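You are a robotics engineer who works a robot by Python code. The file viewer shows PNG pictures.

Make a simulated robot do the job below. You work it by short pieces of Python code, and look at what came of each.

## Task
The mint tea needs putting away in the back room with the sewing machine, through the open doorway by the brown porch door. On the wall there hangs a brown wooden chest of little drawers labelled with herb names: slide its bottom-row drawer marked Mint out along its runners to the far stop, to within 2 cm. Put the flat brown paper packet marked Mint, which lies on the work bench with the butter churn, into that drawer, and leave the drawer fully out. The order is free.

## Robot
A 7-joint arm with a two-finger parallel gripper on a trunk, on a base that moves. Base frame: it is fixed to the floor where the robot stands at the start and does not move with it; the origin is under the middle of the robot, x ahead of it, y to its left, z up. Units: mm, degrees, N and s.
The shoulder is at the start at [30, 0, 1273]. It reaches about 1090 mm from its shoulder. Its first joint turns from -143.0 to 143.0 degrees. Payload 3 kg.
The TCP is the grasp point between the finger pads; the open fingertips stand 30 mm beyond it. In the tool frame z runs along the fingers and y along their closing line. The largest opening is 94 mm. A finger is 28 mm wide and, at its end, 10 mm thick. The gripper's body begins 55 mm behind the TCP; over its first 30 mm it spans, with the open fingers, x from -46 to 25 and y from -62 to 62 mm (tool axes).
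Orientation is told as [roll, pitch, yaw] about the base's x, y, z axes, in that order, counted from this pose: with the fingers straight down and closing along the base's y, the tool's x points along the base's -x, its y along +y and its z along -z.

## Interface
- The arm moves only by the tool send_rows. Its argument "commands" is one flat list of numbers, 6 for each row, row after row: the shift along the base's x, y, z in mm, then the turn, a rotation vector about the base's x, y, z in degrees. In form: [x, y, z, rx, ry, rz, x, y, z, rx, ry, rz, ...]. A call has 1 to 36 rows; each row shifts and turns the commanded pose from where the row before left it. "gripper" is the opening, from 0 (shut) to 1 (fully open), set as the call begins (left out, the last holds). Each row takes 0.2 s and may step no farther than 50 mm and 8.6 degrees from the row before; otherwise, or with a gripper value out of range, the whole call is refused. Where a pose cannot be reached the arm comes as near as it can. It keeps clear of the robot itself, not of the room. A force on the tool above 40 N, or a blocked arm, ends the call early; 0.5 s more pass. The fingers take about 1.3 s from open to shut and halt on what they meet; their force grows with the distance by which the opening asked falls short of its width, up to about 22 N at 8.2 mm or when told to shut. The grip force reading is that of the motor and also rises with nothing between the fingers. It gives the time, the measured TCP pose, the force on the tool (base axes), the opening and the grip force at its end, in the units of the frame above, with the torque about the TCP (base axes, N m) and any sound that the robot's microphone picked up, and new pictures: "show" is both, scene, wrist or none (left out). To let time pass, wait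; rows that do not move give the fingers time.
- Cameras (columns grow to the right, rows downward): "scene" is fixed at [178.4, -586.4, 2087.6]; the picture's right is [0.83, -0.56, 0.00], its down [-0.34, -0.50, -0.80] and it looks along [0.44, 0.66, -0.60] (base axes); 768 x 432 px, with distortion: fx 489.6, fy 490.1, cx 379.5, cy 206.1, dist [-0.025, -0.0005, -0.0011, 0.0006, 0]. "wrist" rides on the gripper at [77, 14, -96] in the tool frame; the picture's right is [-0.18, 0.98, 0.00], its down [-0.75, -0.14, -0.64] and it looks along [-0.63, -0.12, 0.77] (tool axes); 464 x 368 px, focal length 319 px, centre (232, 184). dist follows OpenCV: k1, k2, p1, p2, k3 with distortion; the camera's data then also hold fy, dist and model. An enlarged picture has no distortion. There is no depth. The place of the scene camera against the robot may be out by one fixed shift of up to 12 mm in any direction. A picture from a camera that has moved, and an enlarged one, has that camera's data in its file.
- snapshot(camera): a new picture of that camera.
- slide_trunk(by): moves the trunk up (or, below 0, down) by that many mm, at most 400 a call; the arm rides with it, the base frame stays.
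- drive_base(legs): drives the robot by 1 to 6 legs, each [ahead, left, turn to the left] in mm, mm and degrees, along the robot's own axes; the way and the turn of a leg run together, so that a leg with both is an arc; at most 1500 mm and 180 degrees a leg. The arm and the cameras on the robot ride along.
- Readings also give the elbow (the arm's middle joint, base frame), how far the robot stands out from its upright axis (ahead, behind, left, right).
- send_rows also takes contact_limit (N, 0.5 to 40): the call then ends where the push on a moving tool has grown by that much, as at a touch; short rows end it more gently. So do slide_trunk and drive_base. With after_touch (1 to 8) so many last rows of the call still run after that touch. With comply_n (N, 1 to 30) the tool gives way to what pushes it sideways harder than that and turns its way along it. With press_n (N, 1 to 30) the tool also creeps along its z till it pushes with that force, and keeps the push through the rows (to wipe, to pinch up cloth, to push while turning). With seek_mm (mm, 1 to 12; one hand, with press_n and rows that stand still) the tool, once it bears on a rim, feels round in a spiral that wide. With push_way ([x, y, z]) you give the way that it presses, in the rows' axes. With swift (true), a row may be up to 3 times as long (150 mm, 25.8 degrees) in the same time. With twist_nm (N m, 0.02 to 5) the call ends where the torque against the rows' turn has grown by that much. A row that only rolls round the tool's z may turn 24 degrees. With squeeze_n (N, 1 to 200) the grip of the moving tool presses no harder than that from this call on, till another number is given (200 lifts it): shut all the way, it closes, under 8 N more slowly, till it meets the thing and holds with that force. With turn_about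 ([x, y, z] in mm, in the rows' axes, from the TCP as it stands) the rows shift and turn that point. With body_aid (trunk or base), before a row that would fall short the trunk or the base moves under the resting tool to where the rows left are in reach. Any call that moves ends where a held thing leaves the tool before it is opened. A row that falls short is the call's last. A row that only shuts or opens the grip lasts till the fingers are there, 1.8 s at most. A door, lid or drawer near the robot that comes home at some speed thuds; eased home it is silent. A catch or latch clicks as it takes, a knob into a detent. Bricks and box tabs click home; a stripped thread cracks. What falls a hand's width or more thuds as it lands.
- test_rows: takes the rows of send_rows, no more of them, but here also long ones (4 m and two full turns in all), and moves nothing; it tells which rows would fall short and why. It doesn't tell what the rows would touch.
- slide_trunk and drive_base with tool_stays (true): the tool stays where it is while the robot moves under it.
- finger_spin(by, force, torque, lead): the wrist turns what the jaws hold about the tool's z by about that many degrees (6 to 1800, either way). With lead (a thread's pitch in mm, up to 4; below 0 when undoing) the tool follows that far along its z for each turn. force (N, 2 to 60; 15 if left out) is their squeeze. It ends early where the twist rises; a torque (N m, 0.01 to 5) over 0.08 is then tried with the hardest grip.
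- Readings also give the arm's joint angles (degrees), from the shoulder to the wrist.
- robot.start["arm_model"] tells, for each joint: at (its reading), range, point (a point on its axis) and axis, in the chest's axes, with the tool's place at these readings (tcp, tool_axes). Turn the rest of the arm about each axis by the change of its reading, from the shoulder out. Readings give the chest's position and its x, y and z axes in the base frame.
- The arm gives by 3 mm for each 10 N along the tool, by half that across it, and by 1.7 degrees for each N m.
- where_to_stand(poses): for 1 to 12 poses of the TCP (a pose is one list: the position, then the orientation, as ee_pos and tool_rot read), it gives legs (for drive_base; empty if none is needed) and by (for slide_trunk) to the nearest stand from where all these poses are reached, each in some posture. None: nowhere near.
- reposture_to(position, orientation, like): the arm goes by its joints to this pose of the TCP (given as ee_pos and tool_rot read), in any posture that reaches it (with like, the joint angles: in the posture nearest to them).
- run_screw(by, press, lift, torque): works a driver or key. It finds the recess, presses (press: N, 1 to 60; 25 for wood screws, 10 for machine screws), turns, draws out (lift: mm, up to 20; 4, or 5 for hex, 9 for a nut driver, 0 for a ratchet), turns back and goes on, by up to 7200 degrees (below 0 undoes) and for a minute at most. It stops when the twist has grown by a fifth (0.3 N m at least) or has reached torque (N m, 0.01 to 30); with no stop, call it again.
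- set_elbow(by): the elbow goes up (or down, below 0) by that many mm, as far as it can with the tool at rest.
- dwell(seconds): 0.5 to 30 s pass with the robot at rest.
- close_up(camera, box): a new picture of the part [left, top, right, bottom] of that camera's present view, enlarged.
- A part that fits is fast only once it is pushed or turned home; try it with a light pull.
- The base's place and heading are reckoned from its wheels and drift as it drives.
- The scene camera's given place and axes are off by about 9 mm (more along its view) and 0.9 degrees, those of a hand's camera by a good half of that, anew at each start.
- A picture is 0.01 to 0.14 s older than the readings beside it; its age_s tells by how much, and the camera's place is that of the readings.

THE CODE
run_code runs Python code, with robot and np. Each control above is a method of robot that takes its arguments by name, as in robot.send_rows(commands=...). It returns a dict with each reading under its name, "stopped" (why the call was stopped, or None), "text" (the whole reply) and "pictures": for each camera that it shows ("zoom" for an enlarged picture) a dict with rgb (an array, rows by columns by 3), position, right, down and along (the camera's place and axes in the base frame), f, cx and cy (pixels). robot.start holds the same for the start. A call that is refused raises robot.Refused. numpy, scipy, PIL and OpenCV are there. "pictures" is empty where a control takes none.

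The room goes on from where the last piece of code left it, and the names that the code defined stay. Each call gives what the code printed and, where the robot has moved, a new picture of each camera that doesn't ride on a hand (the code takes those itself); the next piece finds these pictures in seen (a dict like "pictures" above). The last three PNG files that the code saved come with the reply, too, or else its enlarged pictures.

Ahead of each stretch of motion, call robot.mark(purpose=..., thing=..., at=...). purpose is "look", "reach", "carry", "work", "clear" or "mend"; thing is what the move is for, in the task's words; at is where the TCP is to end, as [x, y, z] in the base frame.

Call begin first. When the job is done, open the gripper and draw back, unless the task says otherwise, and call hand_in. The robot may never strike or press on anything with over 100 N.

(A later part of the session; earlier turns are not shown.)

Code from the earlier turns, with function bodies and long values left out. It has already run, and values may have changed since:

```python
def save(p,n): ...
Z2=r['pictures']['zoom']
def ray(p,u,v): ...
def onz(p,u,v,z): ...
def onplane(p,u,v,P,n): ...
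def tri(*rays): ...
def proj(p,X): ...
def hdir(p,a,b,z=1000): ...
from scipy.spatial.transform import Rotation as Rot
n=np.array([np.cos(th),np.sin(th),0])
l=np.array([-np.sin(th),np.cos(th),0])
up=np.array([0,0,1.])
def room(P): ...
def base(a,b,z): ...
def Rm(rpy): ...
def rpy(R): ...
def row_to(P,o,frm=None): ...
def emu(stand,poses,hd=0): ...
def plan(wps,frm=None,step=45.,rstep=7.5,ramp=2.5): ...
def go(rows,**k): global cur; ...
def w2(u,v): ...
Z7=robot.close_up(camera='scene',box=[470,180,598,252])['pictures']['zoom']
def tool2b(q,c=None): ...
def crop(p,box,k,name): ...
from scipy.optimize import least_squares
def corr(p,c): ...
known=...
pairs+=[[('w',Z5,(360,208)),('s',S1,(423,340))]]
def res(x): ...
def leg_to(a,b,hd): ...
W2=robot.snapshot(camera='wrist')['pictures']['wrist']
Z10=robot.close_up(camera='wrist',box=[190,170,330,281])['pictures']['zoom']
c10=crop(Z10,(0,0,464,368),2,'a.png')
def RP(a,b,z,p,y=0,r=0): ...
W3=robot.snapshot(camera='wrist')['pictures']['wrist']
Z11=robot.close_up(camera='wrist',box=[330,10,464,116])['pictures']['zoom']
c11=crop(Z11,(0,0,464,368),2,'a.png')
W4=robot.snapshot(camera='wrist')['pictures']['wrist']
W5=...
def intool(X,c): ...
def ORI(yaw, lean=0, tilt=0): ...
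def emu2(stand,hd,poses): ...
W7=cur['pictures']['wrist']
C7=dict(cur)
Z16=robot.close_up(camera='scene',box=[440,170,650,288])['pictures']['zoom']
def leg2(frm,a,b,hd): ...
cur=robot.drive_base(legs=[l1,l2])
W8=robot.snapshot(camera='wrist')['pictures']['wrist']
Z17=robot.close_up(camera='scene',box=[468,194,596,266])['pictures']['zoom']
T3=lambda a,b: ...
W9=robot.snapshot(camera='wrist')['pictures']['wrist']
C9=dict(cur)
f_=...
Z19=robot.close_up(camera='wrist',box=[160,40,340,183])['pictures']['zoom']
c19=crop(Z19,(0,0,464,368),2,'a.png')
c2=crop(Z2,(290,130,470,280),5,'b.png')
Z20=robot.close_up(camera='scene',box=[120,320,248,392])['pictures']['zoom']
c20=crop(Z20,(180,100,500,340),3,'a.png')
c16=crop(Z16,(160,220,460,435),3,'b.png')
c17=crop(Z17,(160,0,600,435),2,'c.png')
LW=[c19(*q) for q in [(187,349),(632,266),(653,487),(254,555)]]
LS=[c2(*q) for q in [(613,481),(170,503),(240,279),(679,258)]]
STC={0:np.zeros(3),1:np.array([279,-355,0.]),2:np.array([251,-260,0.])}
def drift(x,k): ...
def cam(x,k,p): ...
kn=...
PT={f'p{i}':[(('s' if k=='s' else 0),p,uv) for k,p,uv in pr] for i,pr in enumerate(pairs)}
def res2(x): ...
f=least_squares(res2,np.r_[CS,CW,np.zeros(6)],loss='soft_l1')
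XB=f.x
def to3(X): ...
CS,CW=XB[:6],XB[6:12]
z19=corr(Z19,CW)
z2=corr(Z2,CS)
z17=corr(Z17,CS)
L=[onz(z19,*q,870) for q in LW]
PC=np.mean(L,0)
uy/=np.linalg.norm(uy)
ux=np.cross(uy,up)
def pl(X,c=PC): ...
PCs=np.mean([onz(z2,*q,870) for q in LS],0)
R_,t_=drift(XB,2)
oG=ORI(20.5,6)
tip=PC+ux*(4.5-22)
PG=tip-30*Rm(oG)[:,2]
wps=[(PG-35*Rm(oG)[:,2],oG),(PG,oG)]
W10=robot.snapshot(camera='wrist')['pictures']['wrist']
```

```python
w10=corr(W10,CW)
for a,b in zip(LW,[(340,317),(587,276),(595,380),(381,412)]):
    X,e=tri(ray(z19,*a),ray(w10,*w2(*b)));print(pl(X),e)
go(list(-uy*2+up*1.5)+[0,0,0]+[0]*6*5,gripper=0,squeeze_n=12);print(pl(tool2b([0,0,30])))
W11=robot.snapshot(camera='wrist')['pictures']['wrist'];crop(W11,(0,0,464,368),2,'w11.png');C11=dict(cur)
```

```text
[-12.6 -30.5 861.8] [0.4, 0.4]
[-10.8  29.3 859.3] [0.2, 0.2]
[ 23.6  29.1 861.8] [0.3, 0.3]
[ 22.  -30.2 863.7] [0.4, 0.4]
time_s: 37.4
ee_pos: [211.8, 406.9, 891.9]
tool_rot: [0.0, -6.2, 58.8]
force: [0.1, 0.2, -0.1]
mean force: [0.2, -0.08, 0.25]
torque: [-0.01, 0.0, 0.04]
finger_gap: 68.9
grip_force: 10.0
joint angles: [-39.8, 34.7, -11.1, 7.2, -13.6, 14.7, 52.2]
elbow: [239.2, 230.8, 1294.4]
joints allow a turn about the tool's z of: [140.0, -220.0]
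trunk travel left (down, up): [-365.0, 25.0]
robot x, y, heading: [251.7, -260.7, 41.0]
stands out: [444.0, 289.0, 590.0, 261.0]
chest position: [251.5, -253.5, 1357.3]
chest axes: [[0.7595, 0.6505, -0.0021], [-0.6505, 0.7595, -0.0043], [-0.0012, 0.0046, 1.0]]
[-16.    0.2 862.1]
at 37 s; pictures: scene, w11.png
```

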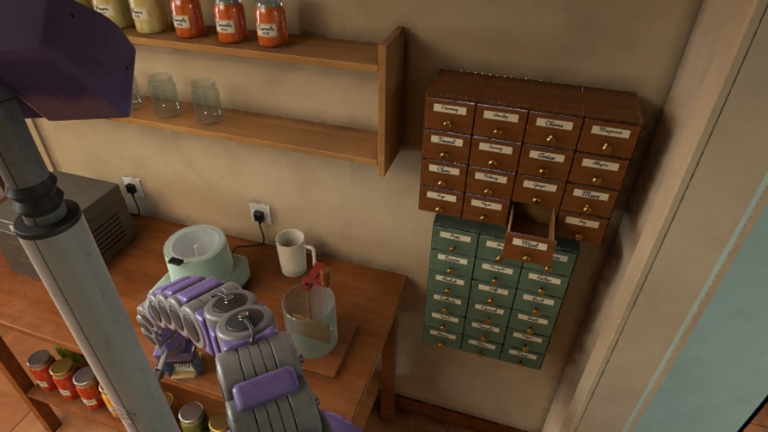

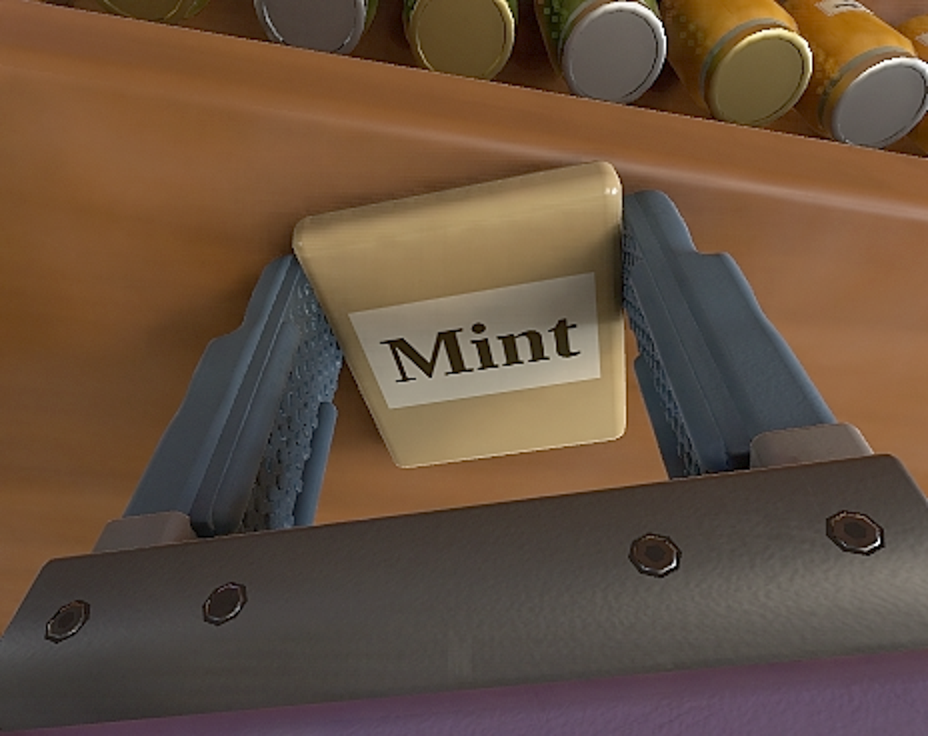

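```python
w11=corr(W11,CW)
for z in (862,866,870,874):
    c=[onz(w11,*w2(*q),z) for q in [(348,313),(593,272),(600,377),(388,408)]]
    e1=pl(onz(w11,*w2(340,350),z-3));e2=pl(onz(w11,*w2(624,320),z-3))
    print(z,f_(c),pl(np.mean(c,0)),e1,e2,pl(onz(w11,*w2(510,453),z-1)),pl(onz(w11,*w2(450,188),861)))
print([pl(onz(w11,*w2(*q),860.6)) for q in [(294,253),(624,195)]])
oP=ORI(-90,6,15)
carry=[(base(412,182,990),ORI(20,6)),(base(415,110,1260),ORI(8,6,2)),(base(500,-80,1400),ORI(-25,6,6)),(base(620,-380,1435),ORI(-62,6,11)),(base(735,-610,1440),oP)]
rows=plan(carry);print(len(rows)//6,robot.test_rows(commands=rows+row_to(base(750,-640,1425),oP,carry[-1])+row_to(base(779,-643,1322),oP,(base(750,-640,1425),oP)))['text'])
print(room(Rm(oP)[:,0])*100,room(Rm(oP)[:,1])*100,room(Rm(oP)[:,2])*100)
```

```text
862 [36.8 59.7 36.8 60.2] [  7.3  -1.3 862. ] [  3.4 -38.4 859. ] [  8.6  36.1 859. ] [ 56.3  -0.5 861. ] [-38.8   0.4 861. ]
866 [35.5 57.6 35.6 58.2] [  3.4  -0.7 866. ] [ -0.3 -36.7 863. ] [  4.8  35.4 863. ] [ 50.9   0.  865. ] [-38.8   0.4 861. ]
870 [34.3 55.6 34.3 56.1] [ -0.4  -0.2 870. ] [ -4.  -34.9 867. ] [  1.   34.7 867. ] [ 45.4   0.5 869. ] [-38.8   0.4 861. ]
874 [33.  53.6 33.1 54.1] [ -4.3   0.3 874. ] [ -7.6 -33.2 871. ] [ -2.8  33.9 871. ] [ 39.9   1.  873. ] [-38.8   0.4 861. ]
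[array([-29.7, -37.7, 860.6]), array([-29.3,  36.3, 860.6])]
29 every row is in reach
[  2.7  99.5 -10.1] [96.6 -0.  25.9] [ 25.7 -10.5 -96.1]
at 37 s; pictures: scene
```

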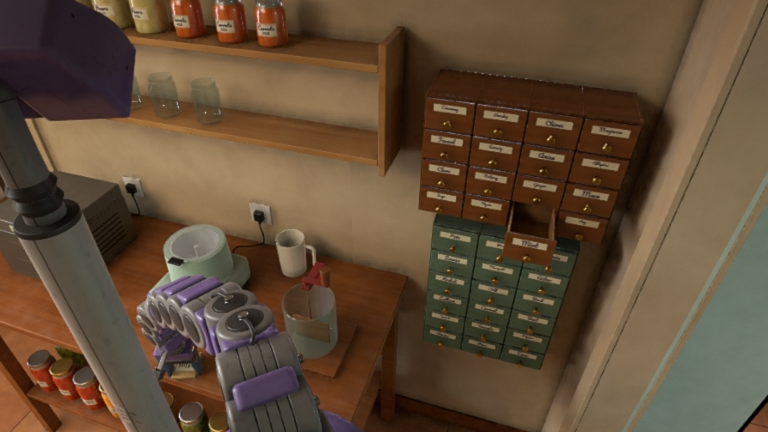

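```python
carry[-1]=(base(736,-628,1438),oP)
rows=plan(carry);print(len(rows)//6,robot.test_rows(commands=rows)['text'])
robot.mark(purpose='carry',thing='packet marked Mint',at=list(carry[-1][0]))
go(rows);print(room(cur['ee_pos']))
W12=robot.snapshot(camera='wrist')['pictures']['wrist'];crop(W12,(0,0,464,368),2,'w12.png');C12=dict(cur)
Z21=robot.close_up(camera='scene',box=[440,150,650,268])['pictures']['zoom'];crop(Z21,(0,0,768,435),2,'a.png')
```

```text
30 every row is in reach
time_s: 44.5
ee_pos: [968.1, -35.7, 1438.9]
tool_rot: [15.3, -6.1, -53.1]
force: [-0.3, 0.8, 0.2]
torque: [-0.01, -0.01, -0.01]
finger_gap: 68.8
grip_force: 10.5
joint angles: [18.2, 18.8, 3.8, 5.3, -4.1, 28.6, 67.5]
elbow: [679.3, -116.3, 1668.7]
joints allow a turn about the tool's z of: [110.0, -250.0]
trunk travel left (down, up): [-365.0, 25.0]
robot x, y, heading: [251.6, -260.7, 41.0]
stands out: [739.0, 287.0, 268.0, 335.0]
chest position: [257.4, -258.8, 1357.8]
chest axes: [[0.7595, 0.6505, -0.0029], [-0.6505, 0.7595, 0.0011], [0.0029, 0.001, 1.0]]
[ 738.7 -626.7 1438.9]
at 45 s; pictures: scene, w12.png, a.png
```

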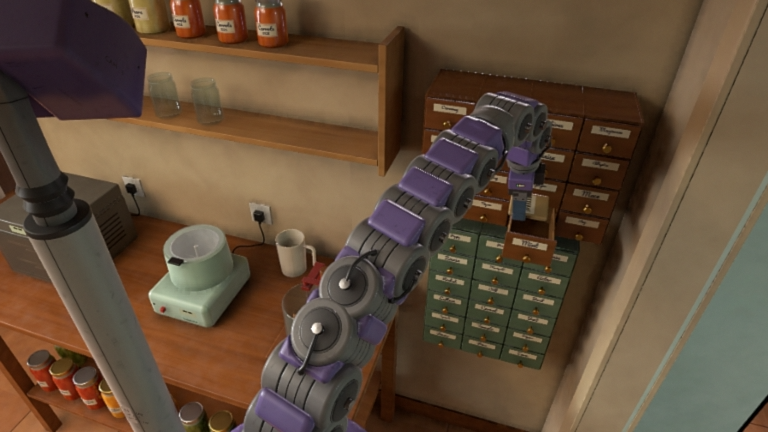

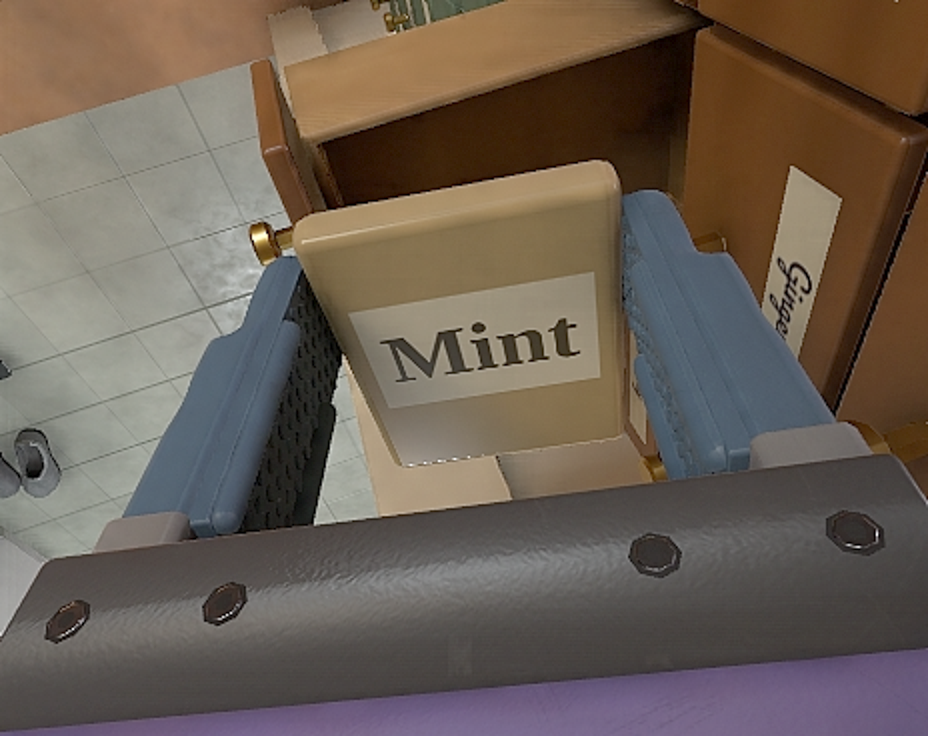

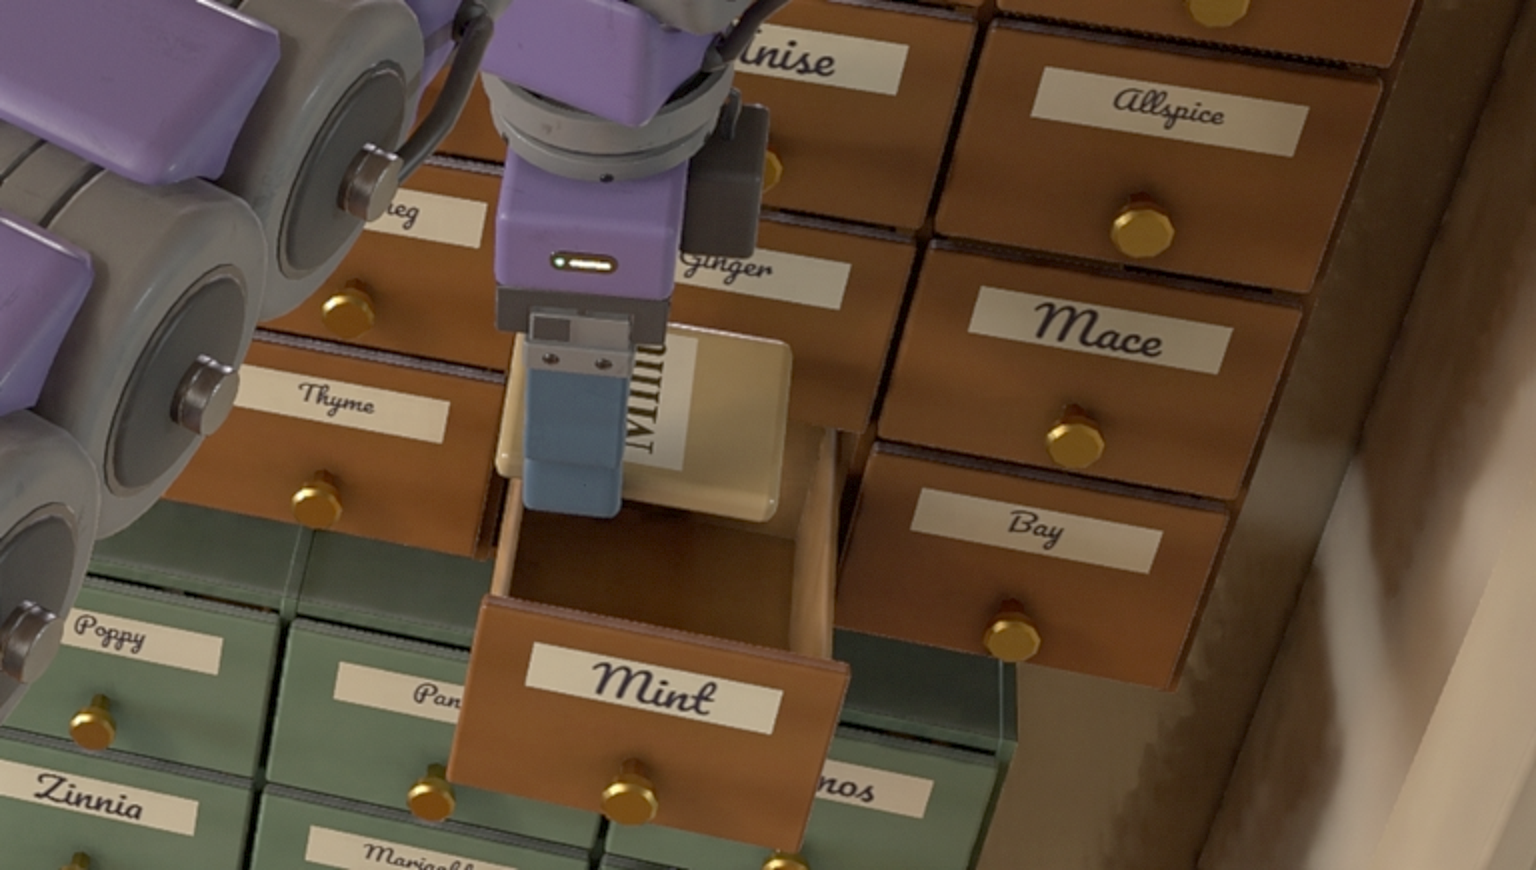

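```python
Z22=robot.close_up(camera='wrist',box=[100,10,260,137])['pictures']['zoom'];c22=crop(Z22,(0,0,464,368),2,'a.png')
Z23=robot.close_up(camera='wrist',box=[280,0,464,146])['pictures']['zoom'];c23=crop(Z23,(0,0,464,368),2,'b.png')
w12=corr(W12,CW);z21=corr(Z21,CS)
for nm,q,z in [('panel bottom outer',(251,63),1278),('panel bottom inner',(271,59),1278),('panel top outer',(262,152),1353),('panel top inner',(288,146),1353),('knob',(254,244),1301),('ginger bl',(697,32),1361),('ginger tl',(910,136),1436),('box bottom',(284,67),1279),('box bottom',(505,1),1279),('wall top inner',(326,142),1345),('wall top inner',(690,29),1345)]:
    print(nm,room(onz(w12,*w2(*q),z)))
# the packet's corners seen by the scene camera, at the heights expected from the hand
Rg=Rm(C11['tool_rot']);pg=np.array(C11['ee_pos'])
PKT=[Rg.T@(np.r_[(PC+ux*x+uy*y)[:2],z]-pg) for z in (870,860.5) for x in (-38,45.5) for y in (-34.7,34.7)]
print([room(tool2b(q)) for q in PKT])
for q,z in [((497,462),1406),((777,506),1406),((792,345),1424)]:print(to3(onz(z21,*w2(*q),z)))
```

```text
panel bottom outer [ 705.8 -611.4 1278. ]
panel bottom inner [ 712.9 -612.1 1278. ]
panel top outer [ 705.7 -611.3 1353. ]
panel top inner [ 712.8 -611.9 1353. ]
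knob [ 682.  -665.7 1301. ]
ginger bl [ 829. -613. 1361.]
ginger tl [ 829.9 -611.6 1436. ]
box bottom [ 716.2 -615.6 1279. ]
box bottom [ 800.2 -616.5 1279. ]
wall top inner [ 722.6 -617.5 1345. ]
wall top inner [ 836.5 -618.6 1345. ]
[array([ 710.7, -608.1, 1408.6]), array([ 777.6, -607.8, 1426.8]), array([ 711.1, -691.6, 1408.7]), array([ 778. , -691.3, 1426.9]), array([ 713.2, -608.1, 1399.4]), array([ 780.1, -607.8, 1417.6]), array([ 713.6, -691.6, 1399.6]), array([ 780.5, -691.3, 1417.8])]
[ 713.  -606.8 1406. ]
[ 716.2 -691.6 1406. ]
[ 779.9 -690.8 1424. ]
at 45 s; pictures: a.png, b.png
```

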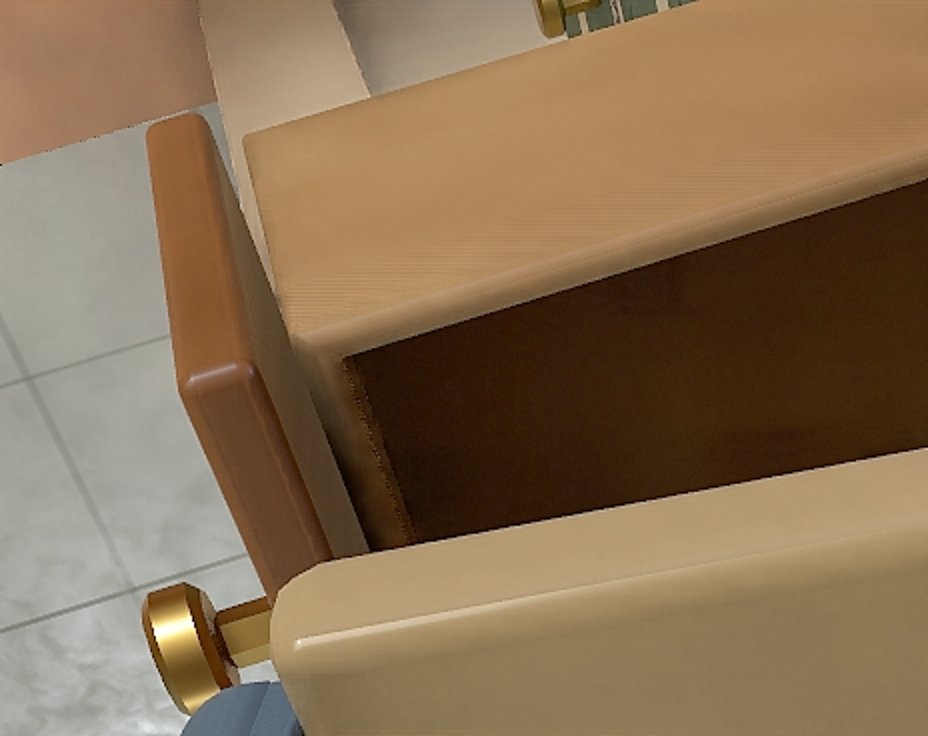

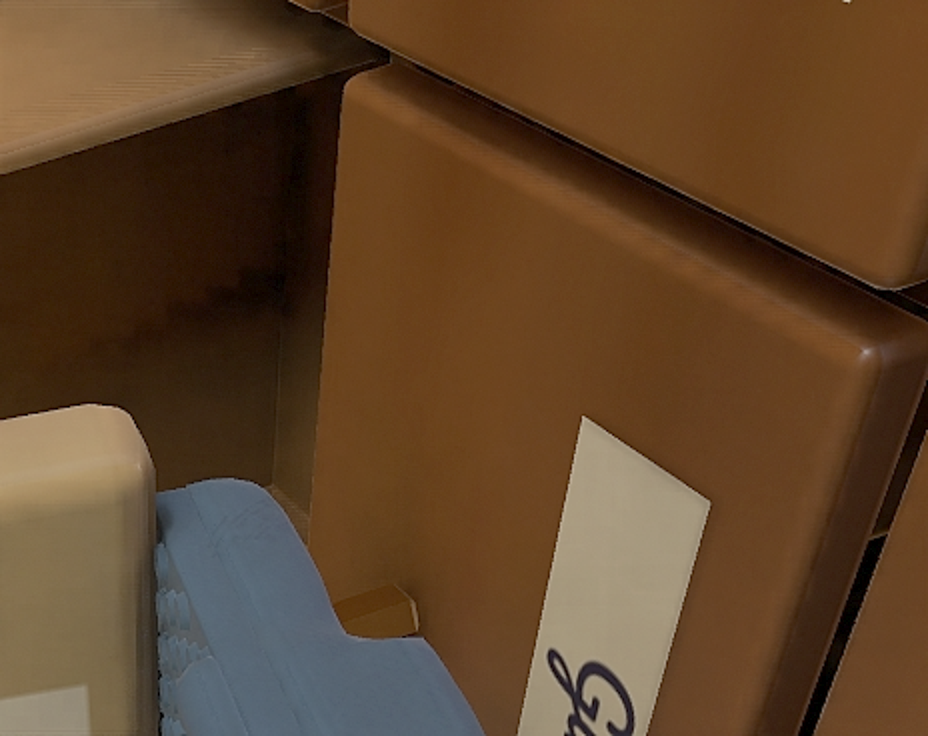

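```python
def boxpts(lo,hi,s=2.):
    g=[np.linspace(a,b,max(2,int((b-a)/s)+1)) for a,b in zip(lo,hi)]
    P=np.stack(np.meshgrid(*g,indexing='ij'),-1).reshape(-1,3)
    return P[(np.isclose(P,lo)|np.isclose(P,hi)).any(1)]
def hand(gap,pk=True):
    h=gap/2;P=[boxpts([-25,-46,-90],[25,46,-55]),boxpts([-46,-20,-110],[-25,20,-70])]
    for s_ in(1,-1):
        for lo,hi in [([-14,h,2],[14,h+10,30]),([-14,h,-40],[14,h+14.5,3]),([-15,h,-66],[15,h+16,-40])]:P.append(boxpts(lo,hi)*[1,s_,1])
    if pk:
        Q=boxpts([-38,-34.7,860.5],[45.5,34.7,870]);Wd=np.outer(Q[:,0],ux)+np.outer(Q[:,1],uy)+np.outer(Q[:,2],up)+[PC[0],PC[1],0]
        P.append((Wd-pg)@Rg)
    return np.vstack(P)
ENV={'panel':([705.7,-723,1278],[712.8,-611,1354]),'front':([716,-720,1279],[722.5,-614,1347]),'left':([716,-618.5,1279],[875,-614,1347]),'right':([716,-720,1279],[875,-715.5,1347]),'chest':([829,-850,1356],[1000,-370,1610])}
def clear(H,tipr,o):
    R=np.array([n,l,up])@Rm(o);P=(H-[0,0,30])@R.T+tipr;out={}
    for k,(lo,hi) in ENV.items():
        q=np.maximum(lo-P,P-hi);out[k]=float((np.linalg.norm(np.maximum(q,0),axis=1)+np.minimum(q.max(1),0)).min())
    for k,z in(('knob',1383.5),('knob2',1466)):
        q=np.c_[np.hypot(P[:,1]+667.5,P[:,2]-z)-9,807-P[:,0]];out[k]=float((np.linalg.norm(np.maximum(q,0),axis=1)+np.minimum(q.max(1),0)).min())
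    return out
H=hand(69)
for tilt in (10,15,20):
  o=ORI(-90.4,6,tilt)
  for z in (1385,1370,1357,1345,1330,1315,1300,1294):
    best=max(((min(v for k,v in clear(H,[a,b,z],o).items() if k not in('left','right')),a) for a in range(756,804,2) for b in(-647,)))
    c=clear(H,[best[1],-647,z],o);print(tilt,z,best[1],{k:round(v,1) for k,v in c.items() if v<12})
```

```text
10 1385 756 {'knob': 8.2}
10 1370 756 {'panel': 6.8, 'knob': 7.5}
10 1357 764 {'panel': 6.4, 'front': 0.8, 'left': 6.7, 'right': 7.6, 'knob': 1.6}
10 1345 780 {'front': 11.7, 'left': 6.2, 'right': 6.9, 'chest': 5.0, 'knob': 0.3, 'knob2': 0.7}
10 1330 782 {'front': 6.6, 'left': 6.2, 'right': 6.7, 'chest': 3.0, 'knob': 1.8, 'knob2': 2.4}
10 1315 782 {'front': 4.0, 'left': 6.2, 'right': 6.7, 'chest': 4.3, 'knob': 3.4}
10 1300 782 {'panel': 8.9, 'front': 1.4, 'left': 6.2, 'right': 6.7, 'chest': 6.9, 'knob': 1.5}
10 1294 780 {'panel': 5.2, 'front': -1.4, 'left': 6.2, 'right': 6.7, 'chest': 9.9, 'knob': -3.0}
15 1385 756 {'knob': 10.8}
15 1370 760 {'panel': 5.6, 'front': 10.1, 'knob': 4.4}
15 1357 766 {'panel': 7.6, 'front': 0.0, 'left': 6.2, 'right': 7.3, 'knob': 0.6}
15 1345 770 {'panel': 4.5, 'front': 0.9, 'left': 6.2, 'right': 6.9, 'knob': 0.1}
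15 1330 786 {'front': 7.9, 'left': 6.2, 'right': 6.7, 'chest': 2.1, 'knob': 1.5, 'knob2': 8.0}
15 1315 786 {'panel': 11.6, 'front': 4.1, 'left': 6.2, 'right': 6.7, 'chest': 3.1, 'knob': 3.1}
15 1300 790 {'panel': 10.1, 'front': 4.0, 'left': 6.2, 'right': 6.7, 'chest': 3.0, 'knob': 3.0}
15 1294 786 {'panel': 4.6, 'front': -1.2, 'left': 5.9, 'right': 6.7, 'chest': 8.5, 'knob': -0.8}
20 1385 756 {}
20 1370 760 {'panel': 5.2, 'front': 6.4, 'left': 11.5, 'right': 11.8, 'knob': 5.7}
20 1357 766 {'panel': 6.4, 'front': -0.2, 'left': 6.2, 'right': 7.2, 'knob': 1.1}
20 1345 772 {'panel': 3.5, 'front': 1.3, 'left': 6.2, 'right': 7.0, 'knob': 0.6}
20 1330 788 {'front': 6.7, 'left': 6.2, 'right': 6.7, 'chest': 2.8, 'knob': 1.1}
20 1315 790 {'panel': 10.2, 'front': 3.4, 'left': 6.2, 'right': 6.7, 'chest': 1.6, 'knob': 2.8}
20 1300 796 {'panel': 9.2, 'front': 2.6, 'left': 5.9, 'right': 6.7, 'chest': 1.1, 'knob': 3.6}
20 1294 796 {'panel': 7.1, 'front': 0.4, 'left': 5.2, 'right': 6.7, 'chest': 3.2, 'knob': -0.4}
at 45 s; pictures: none, as the robot has not moved
```

```python
from scipy.optimize import minimize
import time
Hs=hand(69);Hs=Hs[(Hs[:,2]>-70)]
def edgeonly(gap,pk=True):
    global boxpts
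    old=boxpts
    def bp(lo,hi,s=2.):
        P=old(lo,hi,s);return P[(np.isclose(P,lo)|np.isclose(P,hi)).sum(1)>=2]
    boxpts=bp;H=hand(gap,pk);boxpts=old;return H
HE=edgeonly(69);print(len(HE))
t0=time.time();sol={}
x0=np.array([756,-643,-88,6,15.])
for z in (1385,1372,1364,1357,1350,1343,1336,1328,1318,1308,1300):
    def cost(x):
        c=np.array(list(clear(HE,[x[0],x[1],z],ORI(*x[2:])).values()))
        return np.log(np.exp(-np.minimum(c,7)*2).sum())/2+0.004*((x[2]+90.4)**2+(x[3]-6)**2+(x[4]-15)**2)
    rs=[minimize(cost,x0+dx,method='Nelder-Mead',options=dict(initial_simplex=(x0+dx)+np.r_[np.zeros((1,5)),np.eye(5)*3],maxfev=500,xatol=.1,fatol=.01)) for dx in (np.zeros(5),np.array([8,2,3,0,0]))]
    r=min(rs,key=lambda r:r.fun);x0=r.x;sol[z]=r.x
    print(z,r.x,{k:round(v,1) for k,v in clear(H,[x0[0],x0[1],z],ORI(*x0[2:])).items() if v<10})
print(time.time()-t0)
```

```text
1720
1385 [ 755.7 -639.9  -90.4    6.    15. ] {}
1372 [ 760.9 -637.7  -90.4    6.    15. ] {'panel': 7.5, 'knob': 7.5}
1364 [ 765.  -637.2  -90.6    4.9   11.5] {'panel': 8.5, 'front': 7.0, 'left': 8.2, 'knob': 7.6}
1357 [ 772.3 -634.6  -88.4    3.7    3.6] {'front': 8.1, 'left': 7.0, 'chest': 9.2, 'knob': 8.8, 'knob2': 6.9}
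1350 [ 773.3 -632.6  -85.    -0.2    0.6] {'front': 5.8, 'left': 3.0, 'chest': 4.8, 'knob2': 3.5}
1343 [ 772.  -633.4  -87.     6.2   16.5] {'panel': 3.8, 'front': 1.1, 'left': -2.2}
1336 [ 783.8 -635.   -89.7    5.7   18.8] {'front': 5.4, 'left': -1.6, 'chest': 4.7}
1328 [ 783.8 -635.2  -86.6    6.    18.4] {'panel': 9.1, 'front': 2.2, 'left': -2.2, 'chest': 6.6}
1318 [ 785.7 -636.2  -88.3    6.2   18.3] {'panel': 8.4, 'front': 1.4, 'left': -2.2, 'chest': 5.2}
1308 [ 788.4 -636.2  -88.3    6.2   15. ] {'front': 4.1, 'left': -2.2, 'chest': 2.5}
1300 [ 789.7 -636.2  -88.3    5.8   14.8] {'panel': 9.4, 'front': 3.4, 'left': -2.2, 'chest': 3.1}
3.549172878265381
at 45 s; pictures: none, as the robot has not moved
```

```python
ENV['left']=([600,-618.5,1200],[875,-500,1347]);ENV['right']=([600,-850,1200],[875,-715.5,1347]);ENV['front']=([600,-850,1200],[722.5,-500,1347]);ENV['panel']=([600,-850,1200],[712.8,-500,1354])
sol={};rng=np.random.default_rng(0)
for z in (1385,1372,1364,1357,1350,1343,1336,1328,1318,1308,1300):
    def cost(x):
        c=np.array(list(clear(HE,[x[0],x[1],z],ORI(*x[2:])).values()))
        return np.log(np.exp(-np.minimum(c,6)*2).sum())/2+0.008*((x[2]+90.4)**2+(x[3]-6)**2+(x[4]-15)**2)
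    b0=np.array([np.interp(z,[1300,1330,1357,1385],[790,783,768,756]),-645,-88,6,15])
    rs=[minimize(cost,x0,method='Nelder-Mead',options=dict(initial_simplex=x0+np.r_[np.zeros((1,5)),np.eye(5)*2],maxfev=600,xatol=.1,fatol=.01)) for x0 in b0+rng.normal(size=(6,5))*[3,1.5,4,3,3]]
    r=min(rs,key=lambda r:r.fun);x0=r.x;sol[z]=r.x
    print(z,r.x,{k:round(v,1) for k,v in clear(H,[x0[0],x0[1],z],ORI(*x0[2:])).items() if v<10})
```

```text
1385 [ 756.  -639.8  -90.4    6.    15. ] {}
1372 [ 761.7 -637.9  -90.4    6.    15. ] {'panel': 8.2, 'knob': 7.0}
1364 [ 768.9 -638.3  -91.     5.7   14.6] {'front': 6.0, 'left': 6.8, 'knob': 5.5}
1357 [ 772.8 -642.4  -85.7   -0.3   11.6] {'front': 5.9, 'left': 5.7, 'right': 9.3, 'knob': 5.0, 'knob2': 5.9}
1350 [ 775.4 -645.9  -85.8    9.4   13.6] {'front': 6.6, 'left': 5.2, 'right': 5.8, 'knob': 5.2}
1343 [ 777.5 -647.   -88.    13.3   13.2] {'front': 7.2, 'left': 5.6, 'right': 6.1, 'chest': 8.4, 'knob': 5.6}
1336 [ 781.8 -647.2  -88.4   11.1   13.8] {'front': 5.6, 'left': 5.4, 'right': 6.0, 'chest': 5.8, 'knob': 5.4}
1328 [ 783.3 -647.1  -88.5    8.9   14.5] {'front': 4.8, 'left': 5.3, 'right': 6.1, 'chest': 4.8, 'knob': 5.4}
1318 [ 781.3 -646.7  -90.     8.1    9.3] {'front': 4.3, 'left': 5.9, 'right': 7.3, 'chest': 4.3, 'knob': 5.9}
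1308 [ 784.1 -646.7  -90.1    7.4   11. ] {'front': 4.1, 'left': 5.9, 'right': 7.3, 'chest': 4.2, 'knob': 6.0}
1300 [ 789.  -646.5  -90.1    7.9   14.5] {'panel': 9.8, 'front': 3.6, 'left': 5.3, 'right': 7.4, 'chest': 3.7, 'knob': 5.0}
at 45 s; pictures: none, as the robot has not moved
```

```python
ZS=(1385,1372,1364,1357,1350,1343,1336,1328,1318,1308,1300)
def path_for(o):
    out=[]
    for z in ZS:
        def cost(x):
            c=np.array(list(clear(HE,[x[0],x[1],z],o).values()));return np.log(np.exp(-np.minimum(c,8)*2).sum())/2
        b0=np.array([np.interp(z,[1300,1330,1357,1385],[788,783,771,758]),np.interp(z,[1345,1372],[-646.5,-639])])
        r=minimize(cost,b0,method='Nelder-Mead',options=dict(initial_simplex=b0+np.r_[np.zeros((1,2)),np.eye(2)*2],xatol=.1,fatol=.01))
        out.append((*r.x,z,min(clear(HE,[*r.x,z],o).values())))
    return np.array(out)
best=[]
for y in (-90,-88,-86,-84):
    for le in (4,6,8,10,12):
        for ti in (10,12,14):
            p=path_for(ORI(y,le,ti));best.append((p[:,3].min(),y,le,ti))
best.sort(reverse=True);print(np.array(best[:8]))
oI=ORI(*best[0][1:]);PATH=path_for(oI);print(PATH)
WP=[(base(a,b,z)-30*Rm(oI)[:,2],oI) for a,b,z,_ in PATH]
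print(robot.test_rows(commands=plan(WP,step=8))['text'])
```

```text
[[  3.8 -90.   12.   10. ]
 [  3.7 -88.   10.   10. ]
 [  3.7 -88.    8.   10. ]
 [  3.7 -88.   12.   10. ]
 [  3.7 -90.   12.   12. ]
 [  3.6 -88.    8.   12. ]
 [  3.6 -88.   10.   12. ]
 [  3.6 -90.   10.   10. ]]
[[ 758.  -639.  1385.    11.6]
 [ 762.  -637.  1372.     8. ]
 [ 766.  -638.1 1364.     6.4]
 [ 771.2 -644.2 1357.     3.8]
 [ 776.5 -645.3 1350.     4.2]
 [ 776.6 -646.  1343.     4.8]
 [ 779.1 -646.8 1336.     5.5]
 [ 780.2 -647.5 1328.     4.6]
 [ 781.6 -647.7 1318.     4.2]
 [ 783.4 -648.6 1308.     4.2]
 [ 784.8 -649.5 1300.     4.2]]
every row is in reach
at 45 s; pictures: scene
```

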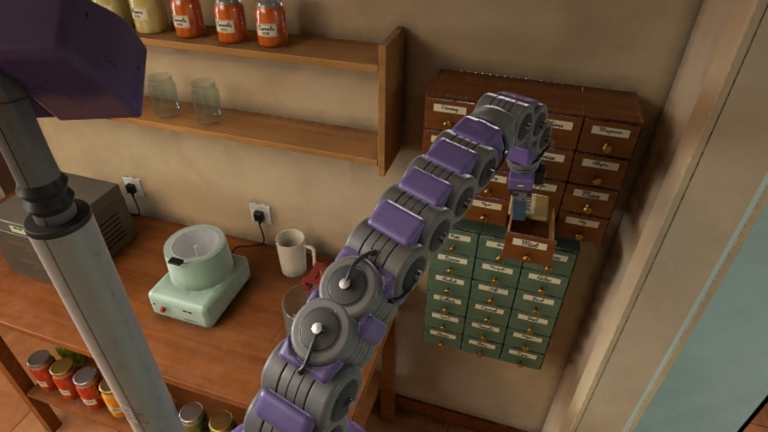

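```python
oI=ORI(-88.5,9,11);PATH=path_for(oI);print(PATH)
def TP(a,b,z): return (base(a,b,z)-30*Rm(oI)[:,2],oI)
robot.mark(purpose='carry',thing='packet marked Mint',at=list(TP(*PATH[-1,:3])[0]))
go(plan([TP(757,-638,1386),TP(765,-642,1367)],step=10,rstep=3));print(room(tool2b([0,0,30])),clear(H,room(tool2b([0,0,30])),cur['tool_rot']))
W13=robot.snapshot(camera='wrist')['pictures']['wrist'];crop(W13,(0,0,464,368),2,'w13.png');C13=dict(cur)
Z24=robot.close_up(camera='scene',box=[450,172,615,265])['pictures']['zoom'];crop(Z24,(0,0,768,435),2,'a.png')
```

```text
[[ 758.  -639.  1385.    12.3]
 [ 764.  -637.  1372.     8.2]
 [ 764.8 -637.7 1364.     6.3]
 [ 770.7 -644.1 1357.     4.1]
 [ 776.4 -644.9 1350.     4.5]
 [ 777.4 -645.9 1343.     4.6]
 [ 780.2 -646.6 1336.     5. ]
 [ 781.3 -647.2 1328.     4.7]
 [ 782.4 -647.5 1318.     3.8]
 [ 784.4 -647.4 1308.     3.8]
 [ 785.9 -647.1 1300.     3.8]]
time_s: 47.1
ee_pos: [990.2, -33.2, 1394.8]
tool_rot: [11.3, -8.9, -52.5]
force: [-0.3, 0.5, 0.0]
torque: [-0.01, -0.03, 0.02]
finger_gap: 68.8
grip_force: 10.9
joint angles: [18.6, 22.2, 2.6, 1.9, -6.4, 30.5, 67.7]
elbow: [707.4, -96.9, 1618.3]
joints allow a turn about the tool's z of: [110.0, -240.0]
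trunk travel left (down, up): [-365.0, 25.0]
robot x, y, heading: [251.7, -260.7, 41.0]
stands out: [757.0, 287.0, 268.0, 344.0]
chest position: [257.7, -258.8, 1357.8]
chest axes: [[0.7595, 0.6505, -0.0031], [-0.6505, 0.7595, 0.0012], [0.0031, 0.0011, 1.0]]
[ 763.4 -643.1 1365.7] {'panel': 7.228470772845741, 'front': 7.955198575739132, 'left': 9.894493356650521, 'right': 16.97794440729964, 'chest': 21.733765962933035, 'knob': 3.538407464527586, 'knob2': 16.232715066733807}
at 47 s; pictures: scene, w13.png, a.png
```

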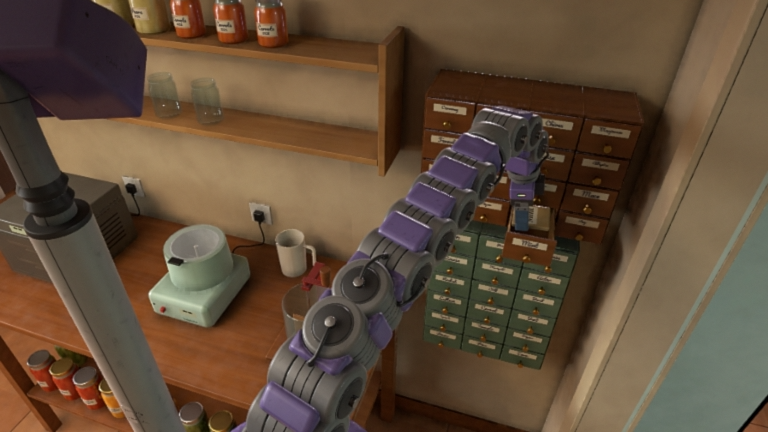

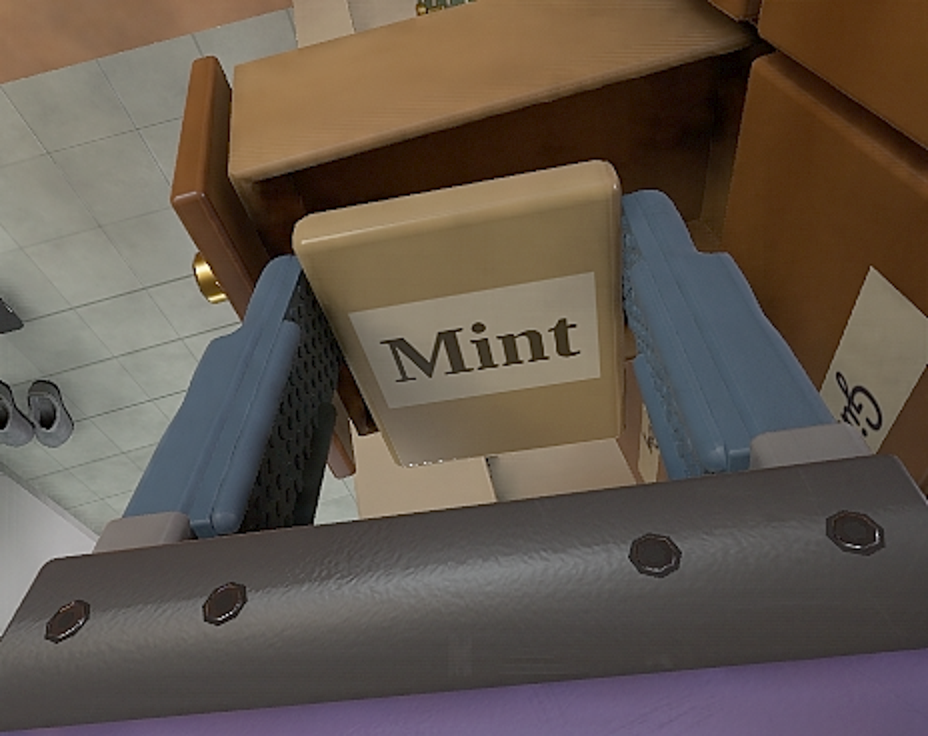

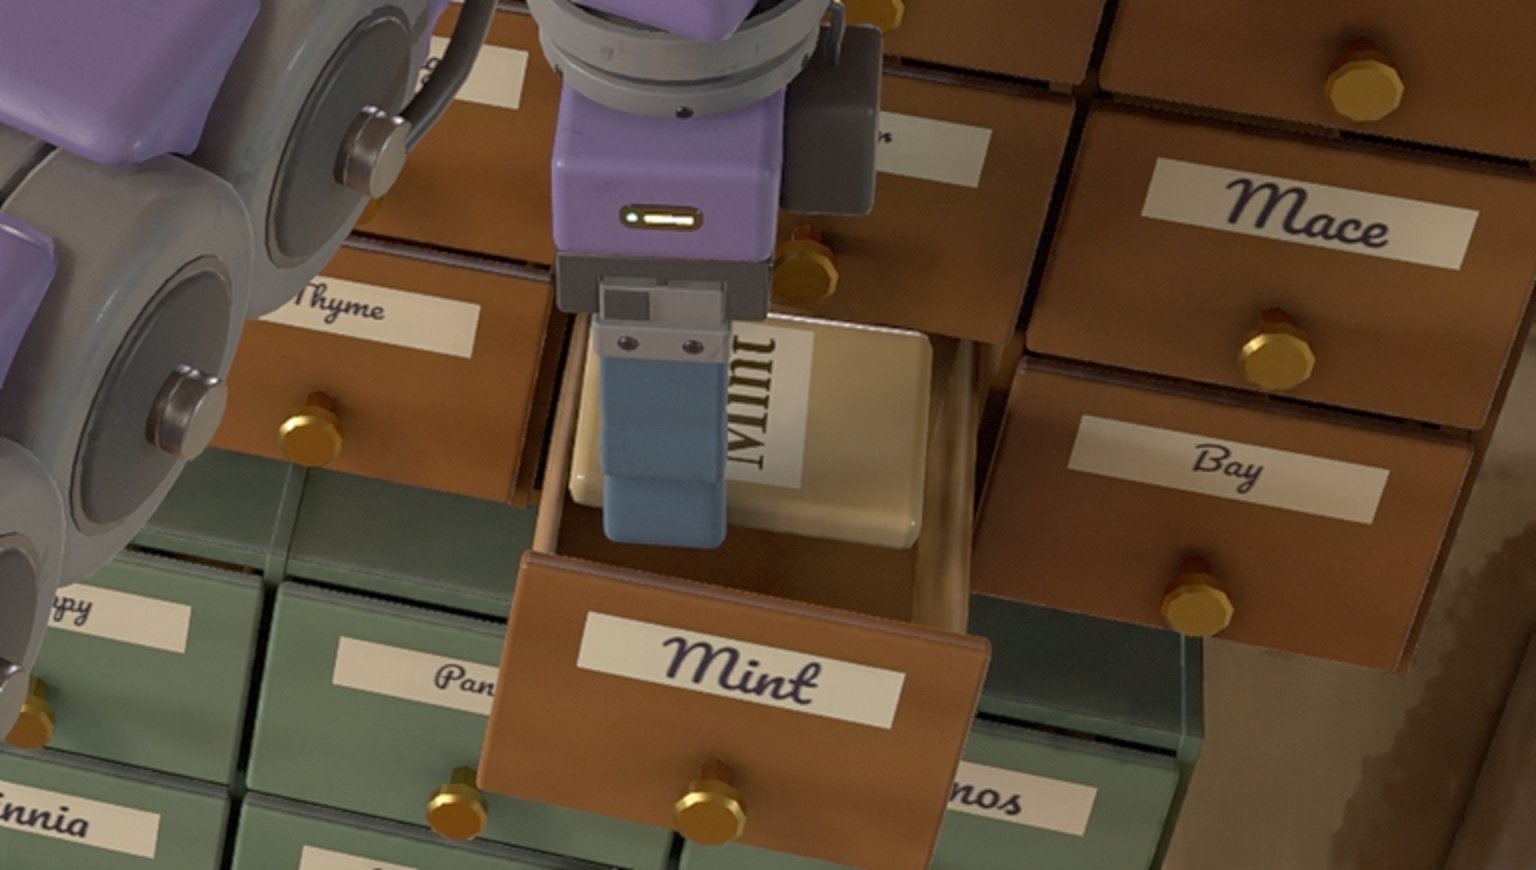

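```python
w13=corr(W13,CW);z22=corr(Z22,CW);z23=corr(Z23,CW)
for nm,r1,q in [('inner corner',ray(z22,*c22(343,357)),(250,181)),('panel top outer',ray(z22,*c22(178,385)),(171,201)),('box bottom',ray(z22,*c22(243,136)),(235,66)),('ginger bl',ray(z23,*c23(344,85)),(753,62)),('floor far right',ray(z23,*c23(272,485)),(701,218))]:
    X,e=tri(r1,ray(w13,*w2(*q)));print(nm,room(X),e)
for nm,q,z in [('inner corner',(250,181),1346),('wall',(740,50),1346),('panel',(171,201),1353),('panel far',(336,478),1353),('ginger',(753,62),1361),('floor far right',(701,218),1283)]:print(nm,room(onz(w13,*w2(*q),z)))
```

```text
inner corner [ 720.1 -618.2 1341.1] [0.7, 0.7]
panel top outer [ 705.  -612.5 1350.2] [0.2, 0.2]
box bottom [ 716.1 -615.9 1277.6] [0.2, 0.2]
ginger bl [ 834.2 -617.6 1351.8] [0.4, 0.4]
floor far right [ 873.1 -726.9 1271.8] [0.3, 0.3]
inner corner [ 721. -615. 1346.]
wall [ 833.8 -617.2 1346. ]
panel [ 706.  -610.8 1353. ]
panel far [ 704.1 -720.6 1353. ]
ginger [ 827.8 -612.4 1361. ]
floor far right [ 866.2 -717.  1283. ]
at 47 s; pictures: none, as the robot has not moved
```

```python
for z in (1300,1298,1296):print(z,{k:round(v,1) for k,v in clear(hand(73,False),[785.5,-646.5,z],oI).items()})
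go(plan([TP(771,-644,1357),TP(776,-645,1349),TP(779.5,-646,1336),TP(782,-646.5,1320),TP(785.5,-646.5,1298)],step=4.5,ramp=2),contact_limit=3)
print(room(tool2b([0,0,30])),{k:round(v,1) for k,v in clear(H,room(tool2b([0,0,30])),cur['tool_rot']).items()})
W14=robot.snapshot(camera='wrist')['pictures']['wrist'];crop(W14,(0,0,464,368),2,'w14.png');C14=dict(cur)
Z25=robot.close_up(camera='scene',box=[450,172,615,265])['pictures']['zoom'];crop(Z25,(0,0,768,435),2,'a.png')
print([room(tool2b(q)) for q in PKT[4:]])
```

```text
1300 {'panel': 7.9, 'front': 1.5, 'left': 5.9, 'right': 54.0, 'chest': 2.3, 'knob': 5.7, 'knob2': 30.8}
1298 {'panel': 7.5, 'front': 1.1, 'left': 5.6, 'right': 54.0, 'chest': 2.7, 'knob': 4.4, 'knob2': 31.5}
1296 {'panel': 7.1, 'front': 0.7, 'left': 5.3, 'right': 54.0, 'chest': 3.1, 'knob': 3.3, 'knob2': 32.4}
time_s: 51.1
ee_pos: [1010.5, -23.7, 1326.3]
tool_rot: [11.1, -8.9, -52.0]
force: [-0.2, 0.4, -0.2]
torque: [-0.01, -0.02, -0.01]
finger_gap: 68.8
grip_force: 10.3
joint angles: [17.9, 24.8, 3.0, 1.1, -5.7, 29.0, 67.5]
elbow: [727.5, -86.9, 1565.3]
joints allow a turn about the tool's z of: [110.0, -240.0]
trunk travel left (down, up): [-365.0, 25.0]
robot x, y, heading: [251.7, -260.7, 41.0]
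stands out: [779.0, 287.0, 268.0, 348.0]
chest position: [257.8, -258.8, 1357.8]
chest axes: [[0.7595, 0.6505, -0.0031], [-0.6505, 0.7595, 0.0013], [0.0032, 0.0011, 1.0]]
[ 785.2 -648.1 1297.2] {'panel': 9.1, 'front': 2.5, 'left': 6.4, 'right': 5.1, 'chest': 5.0, 'knob': 2.4, 'knob2': 32.2}
[array([ 750.9, -627.1, 1288. ]), array([ 819. , -625.3, 1301.2]), array([ 752.2, -710.4, 1292. ]), array([ 820.4, -708.7, 1305.2])]
at 51 s; pictures: scene, w14.png, a.png
```

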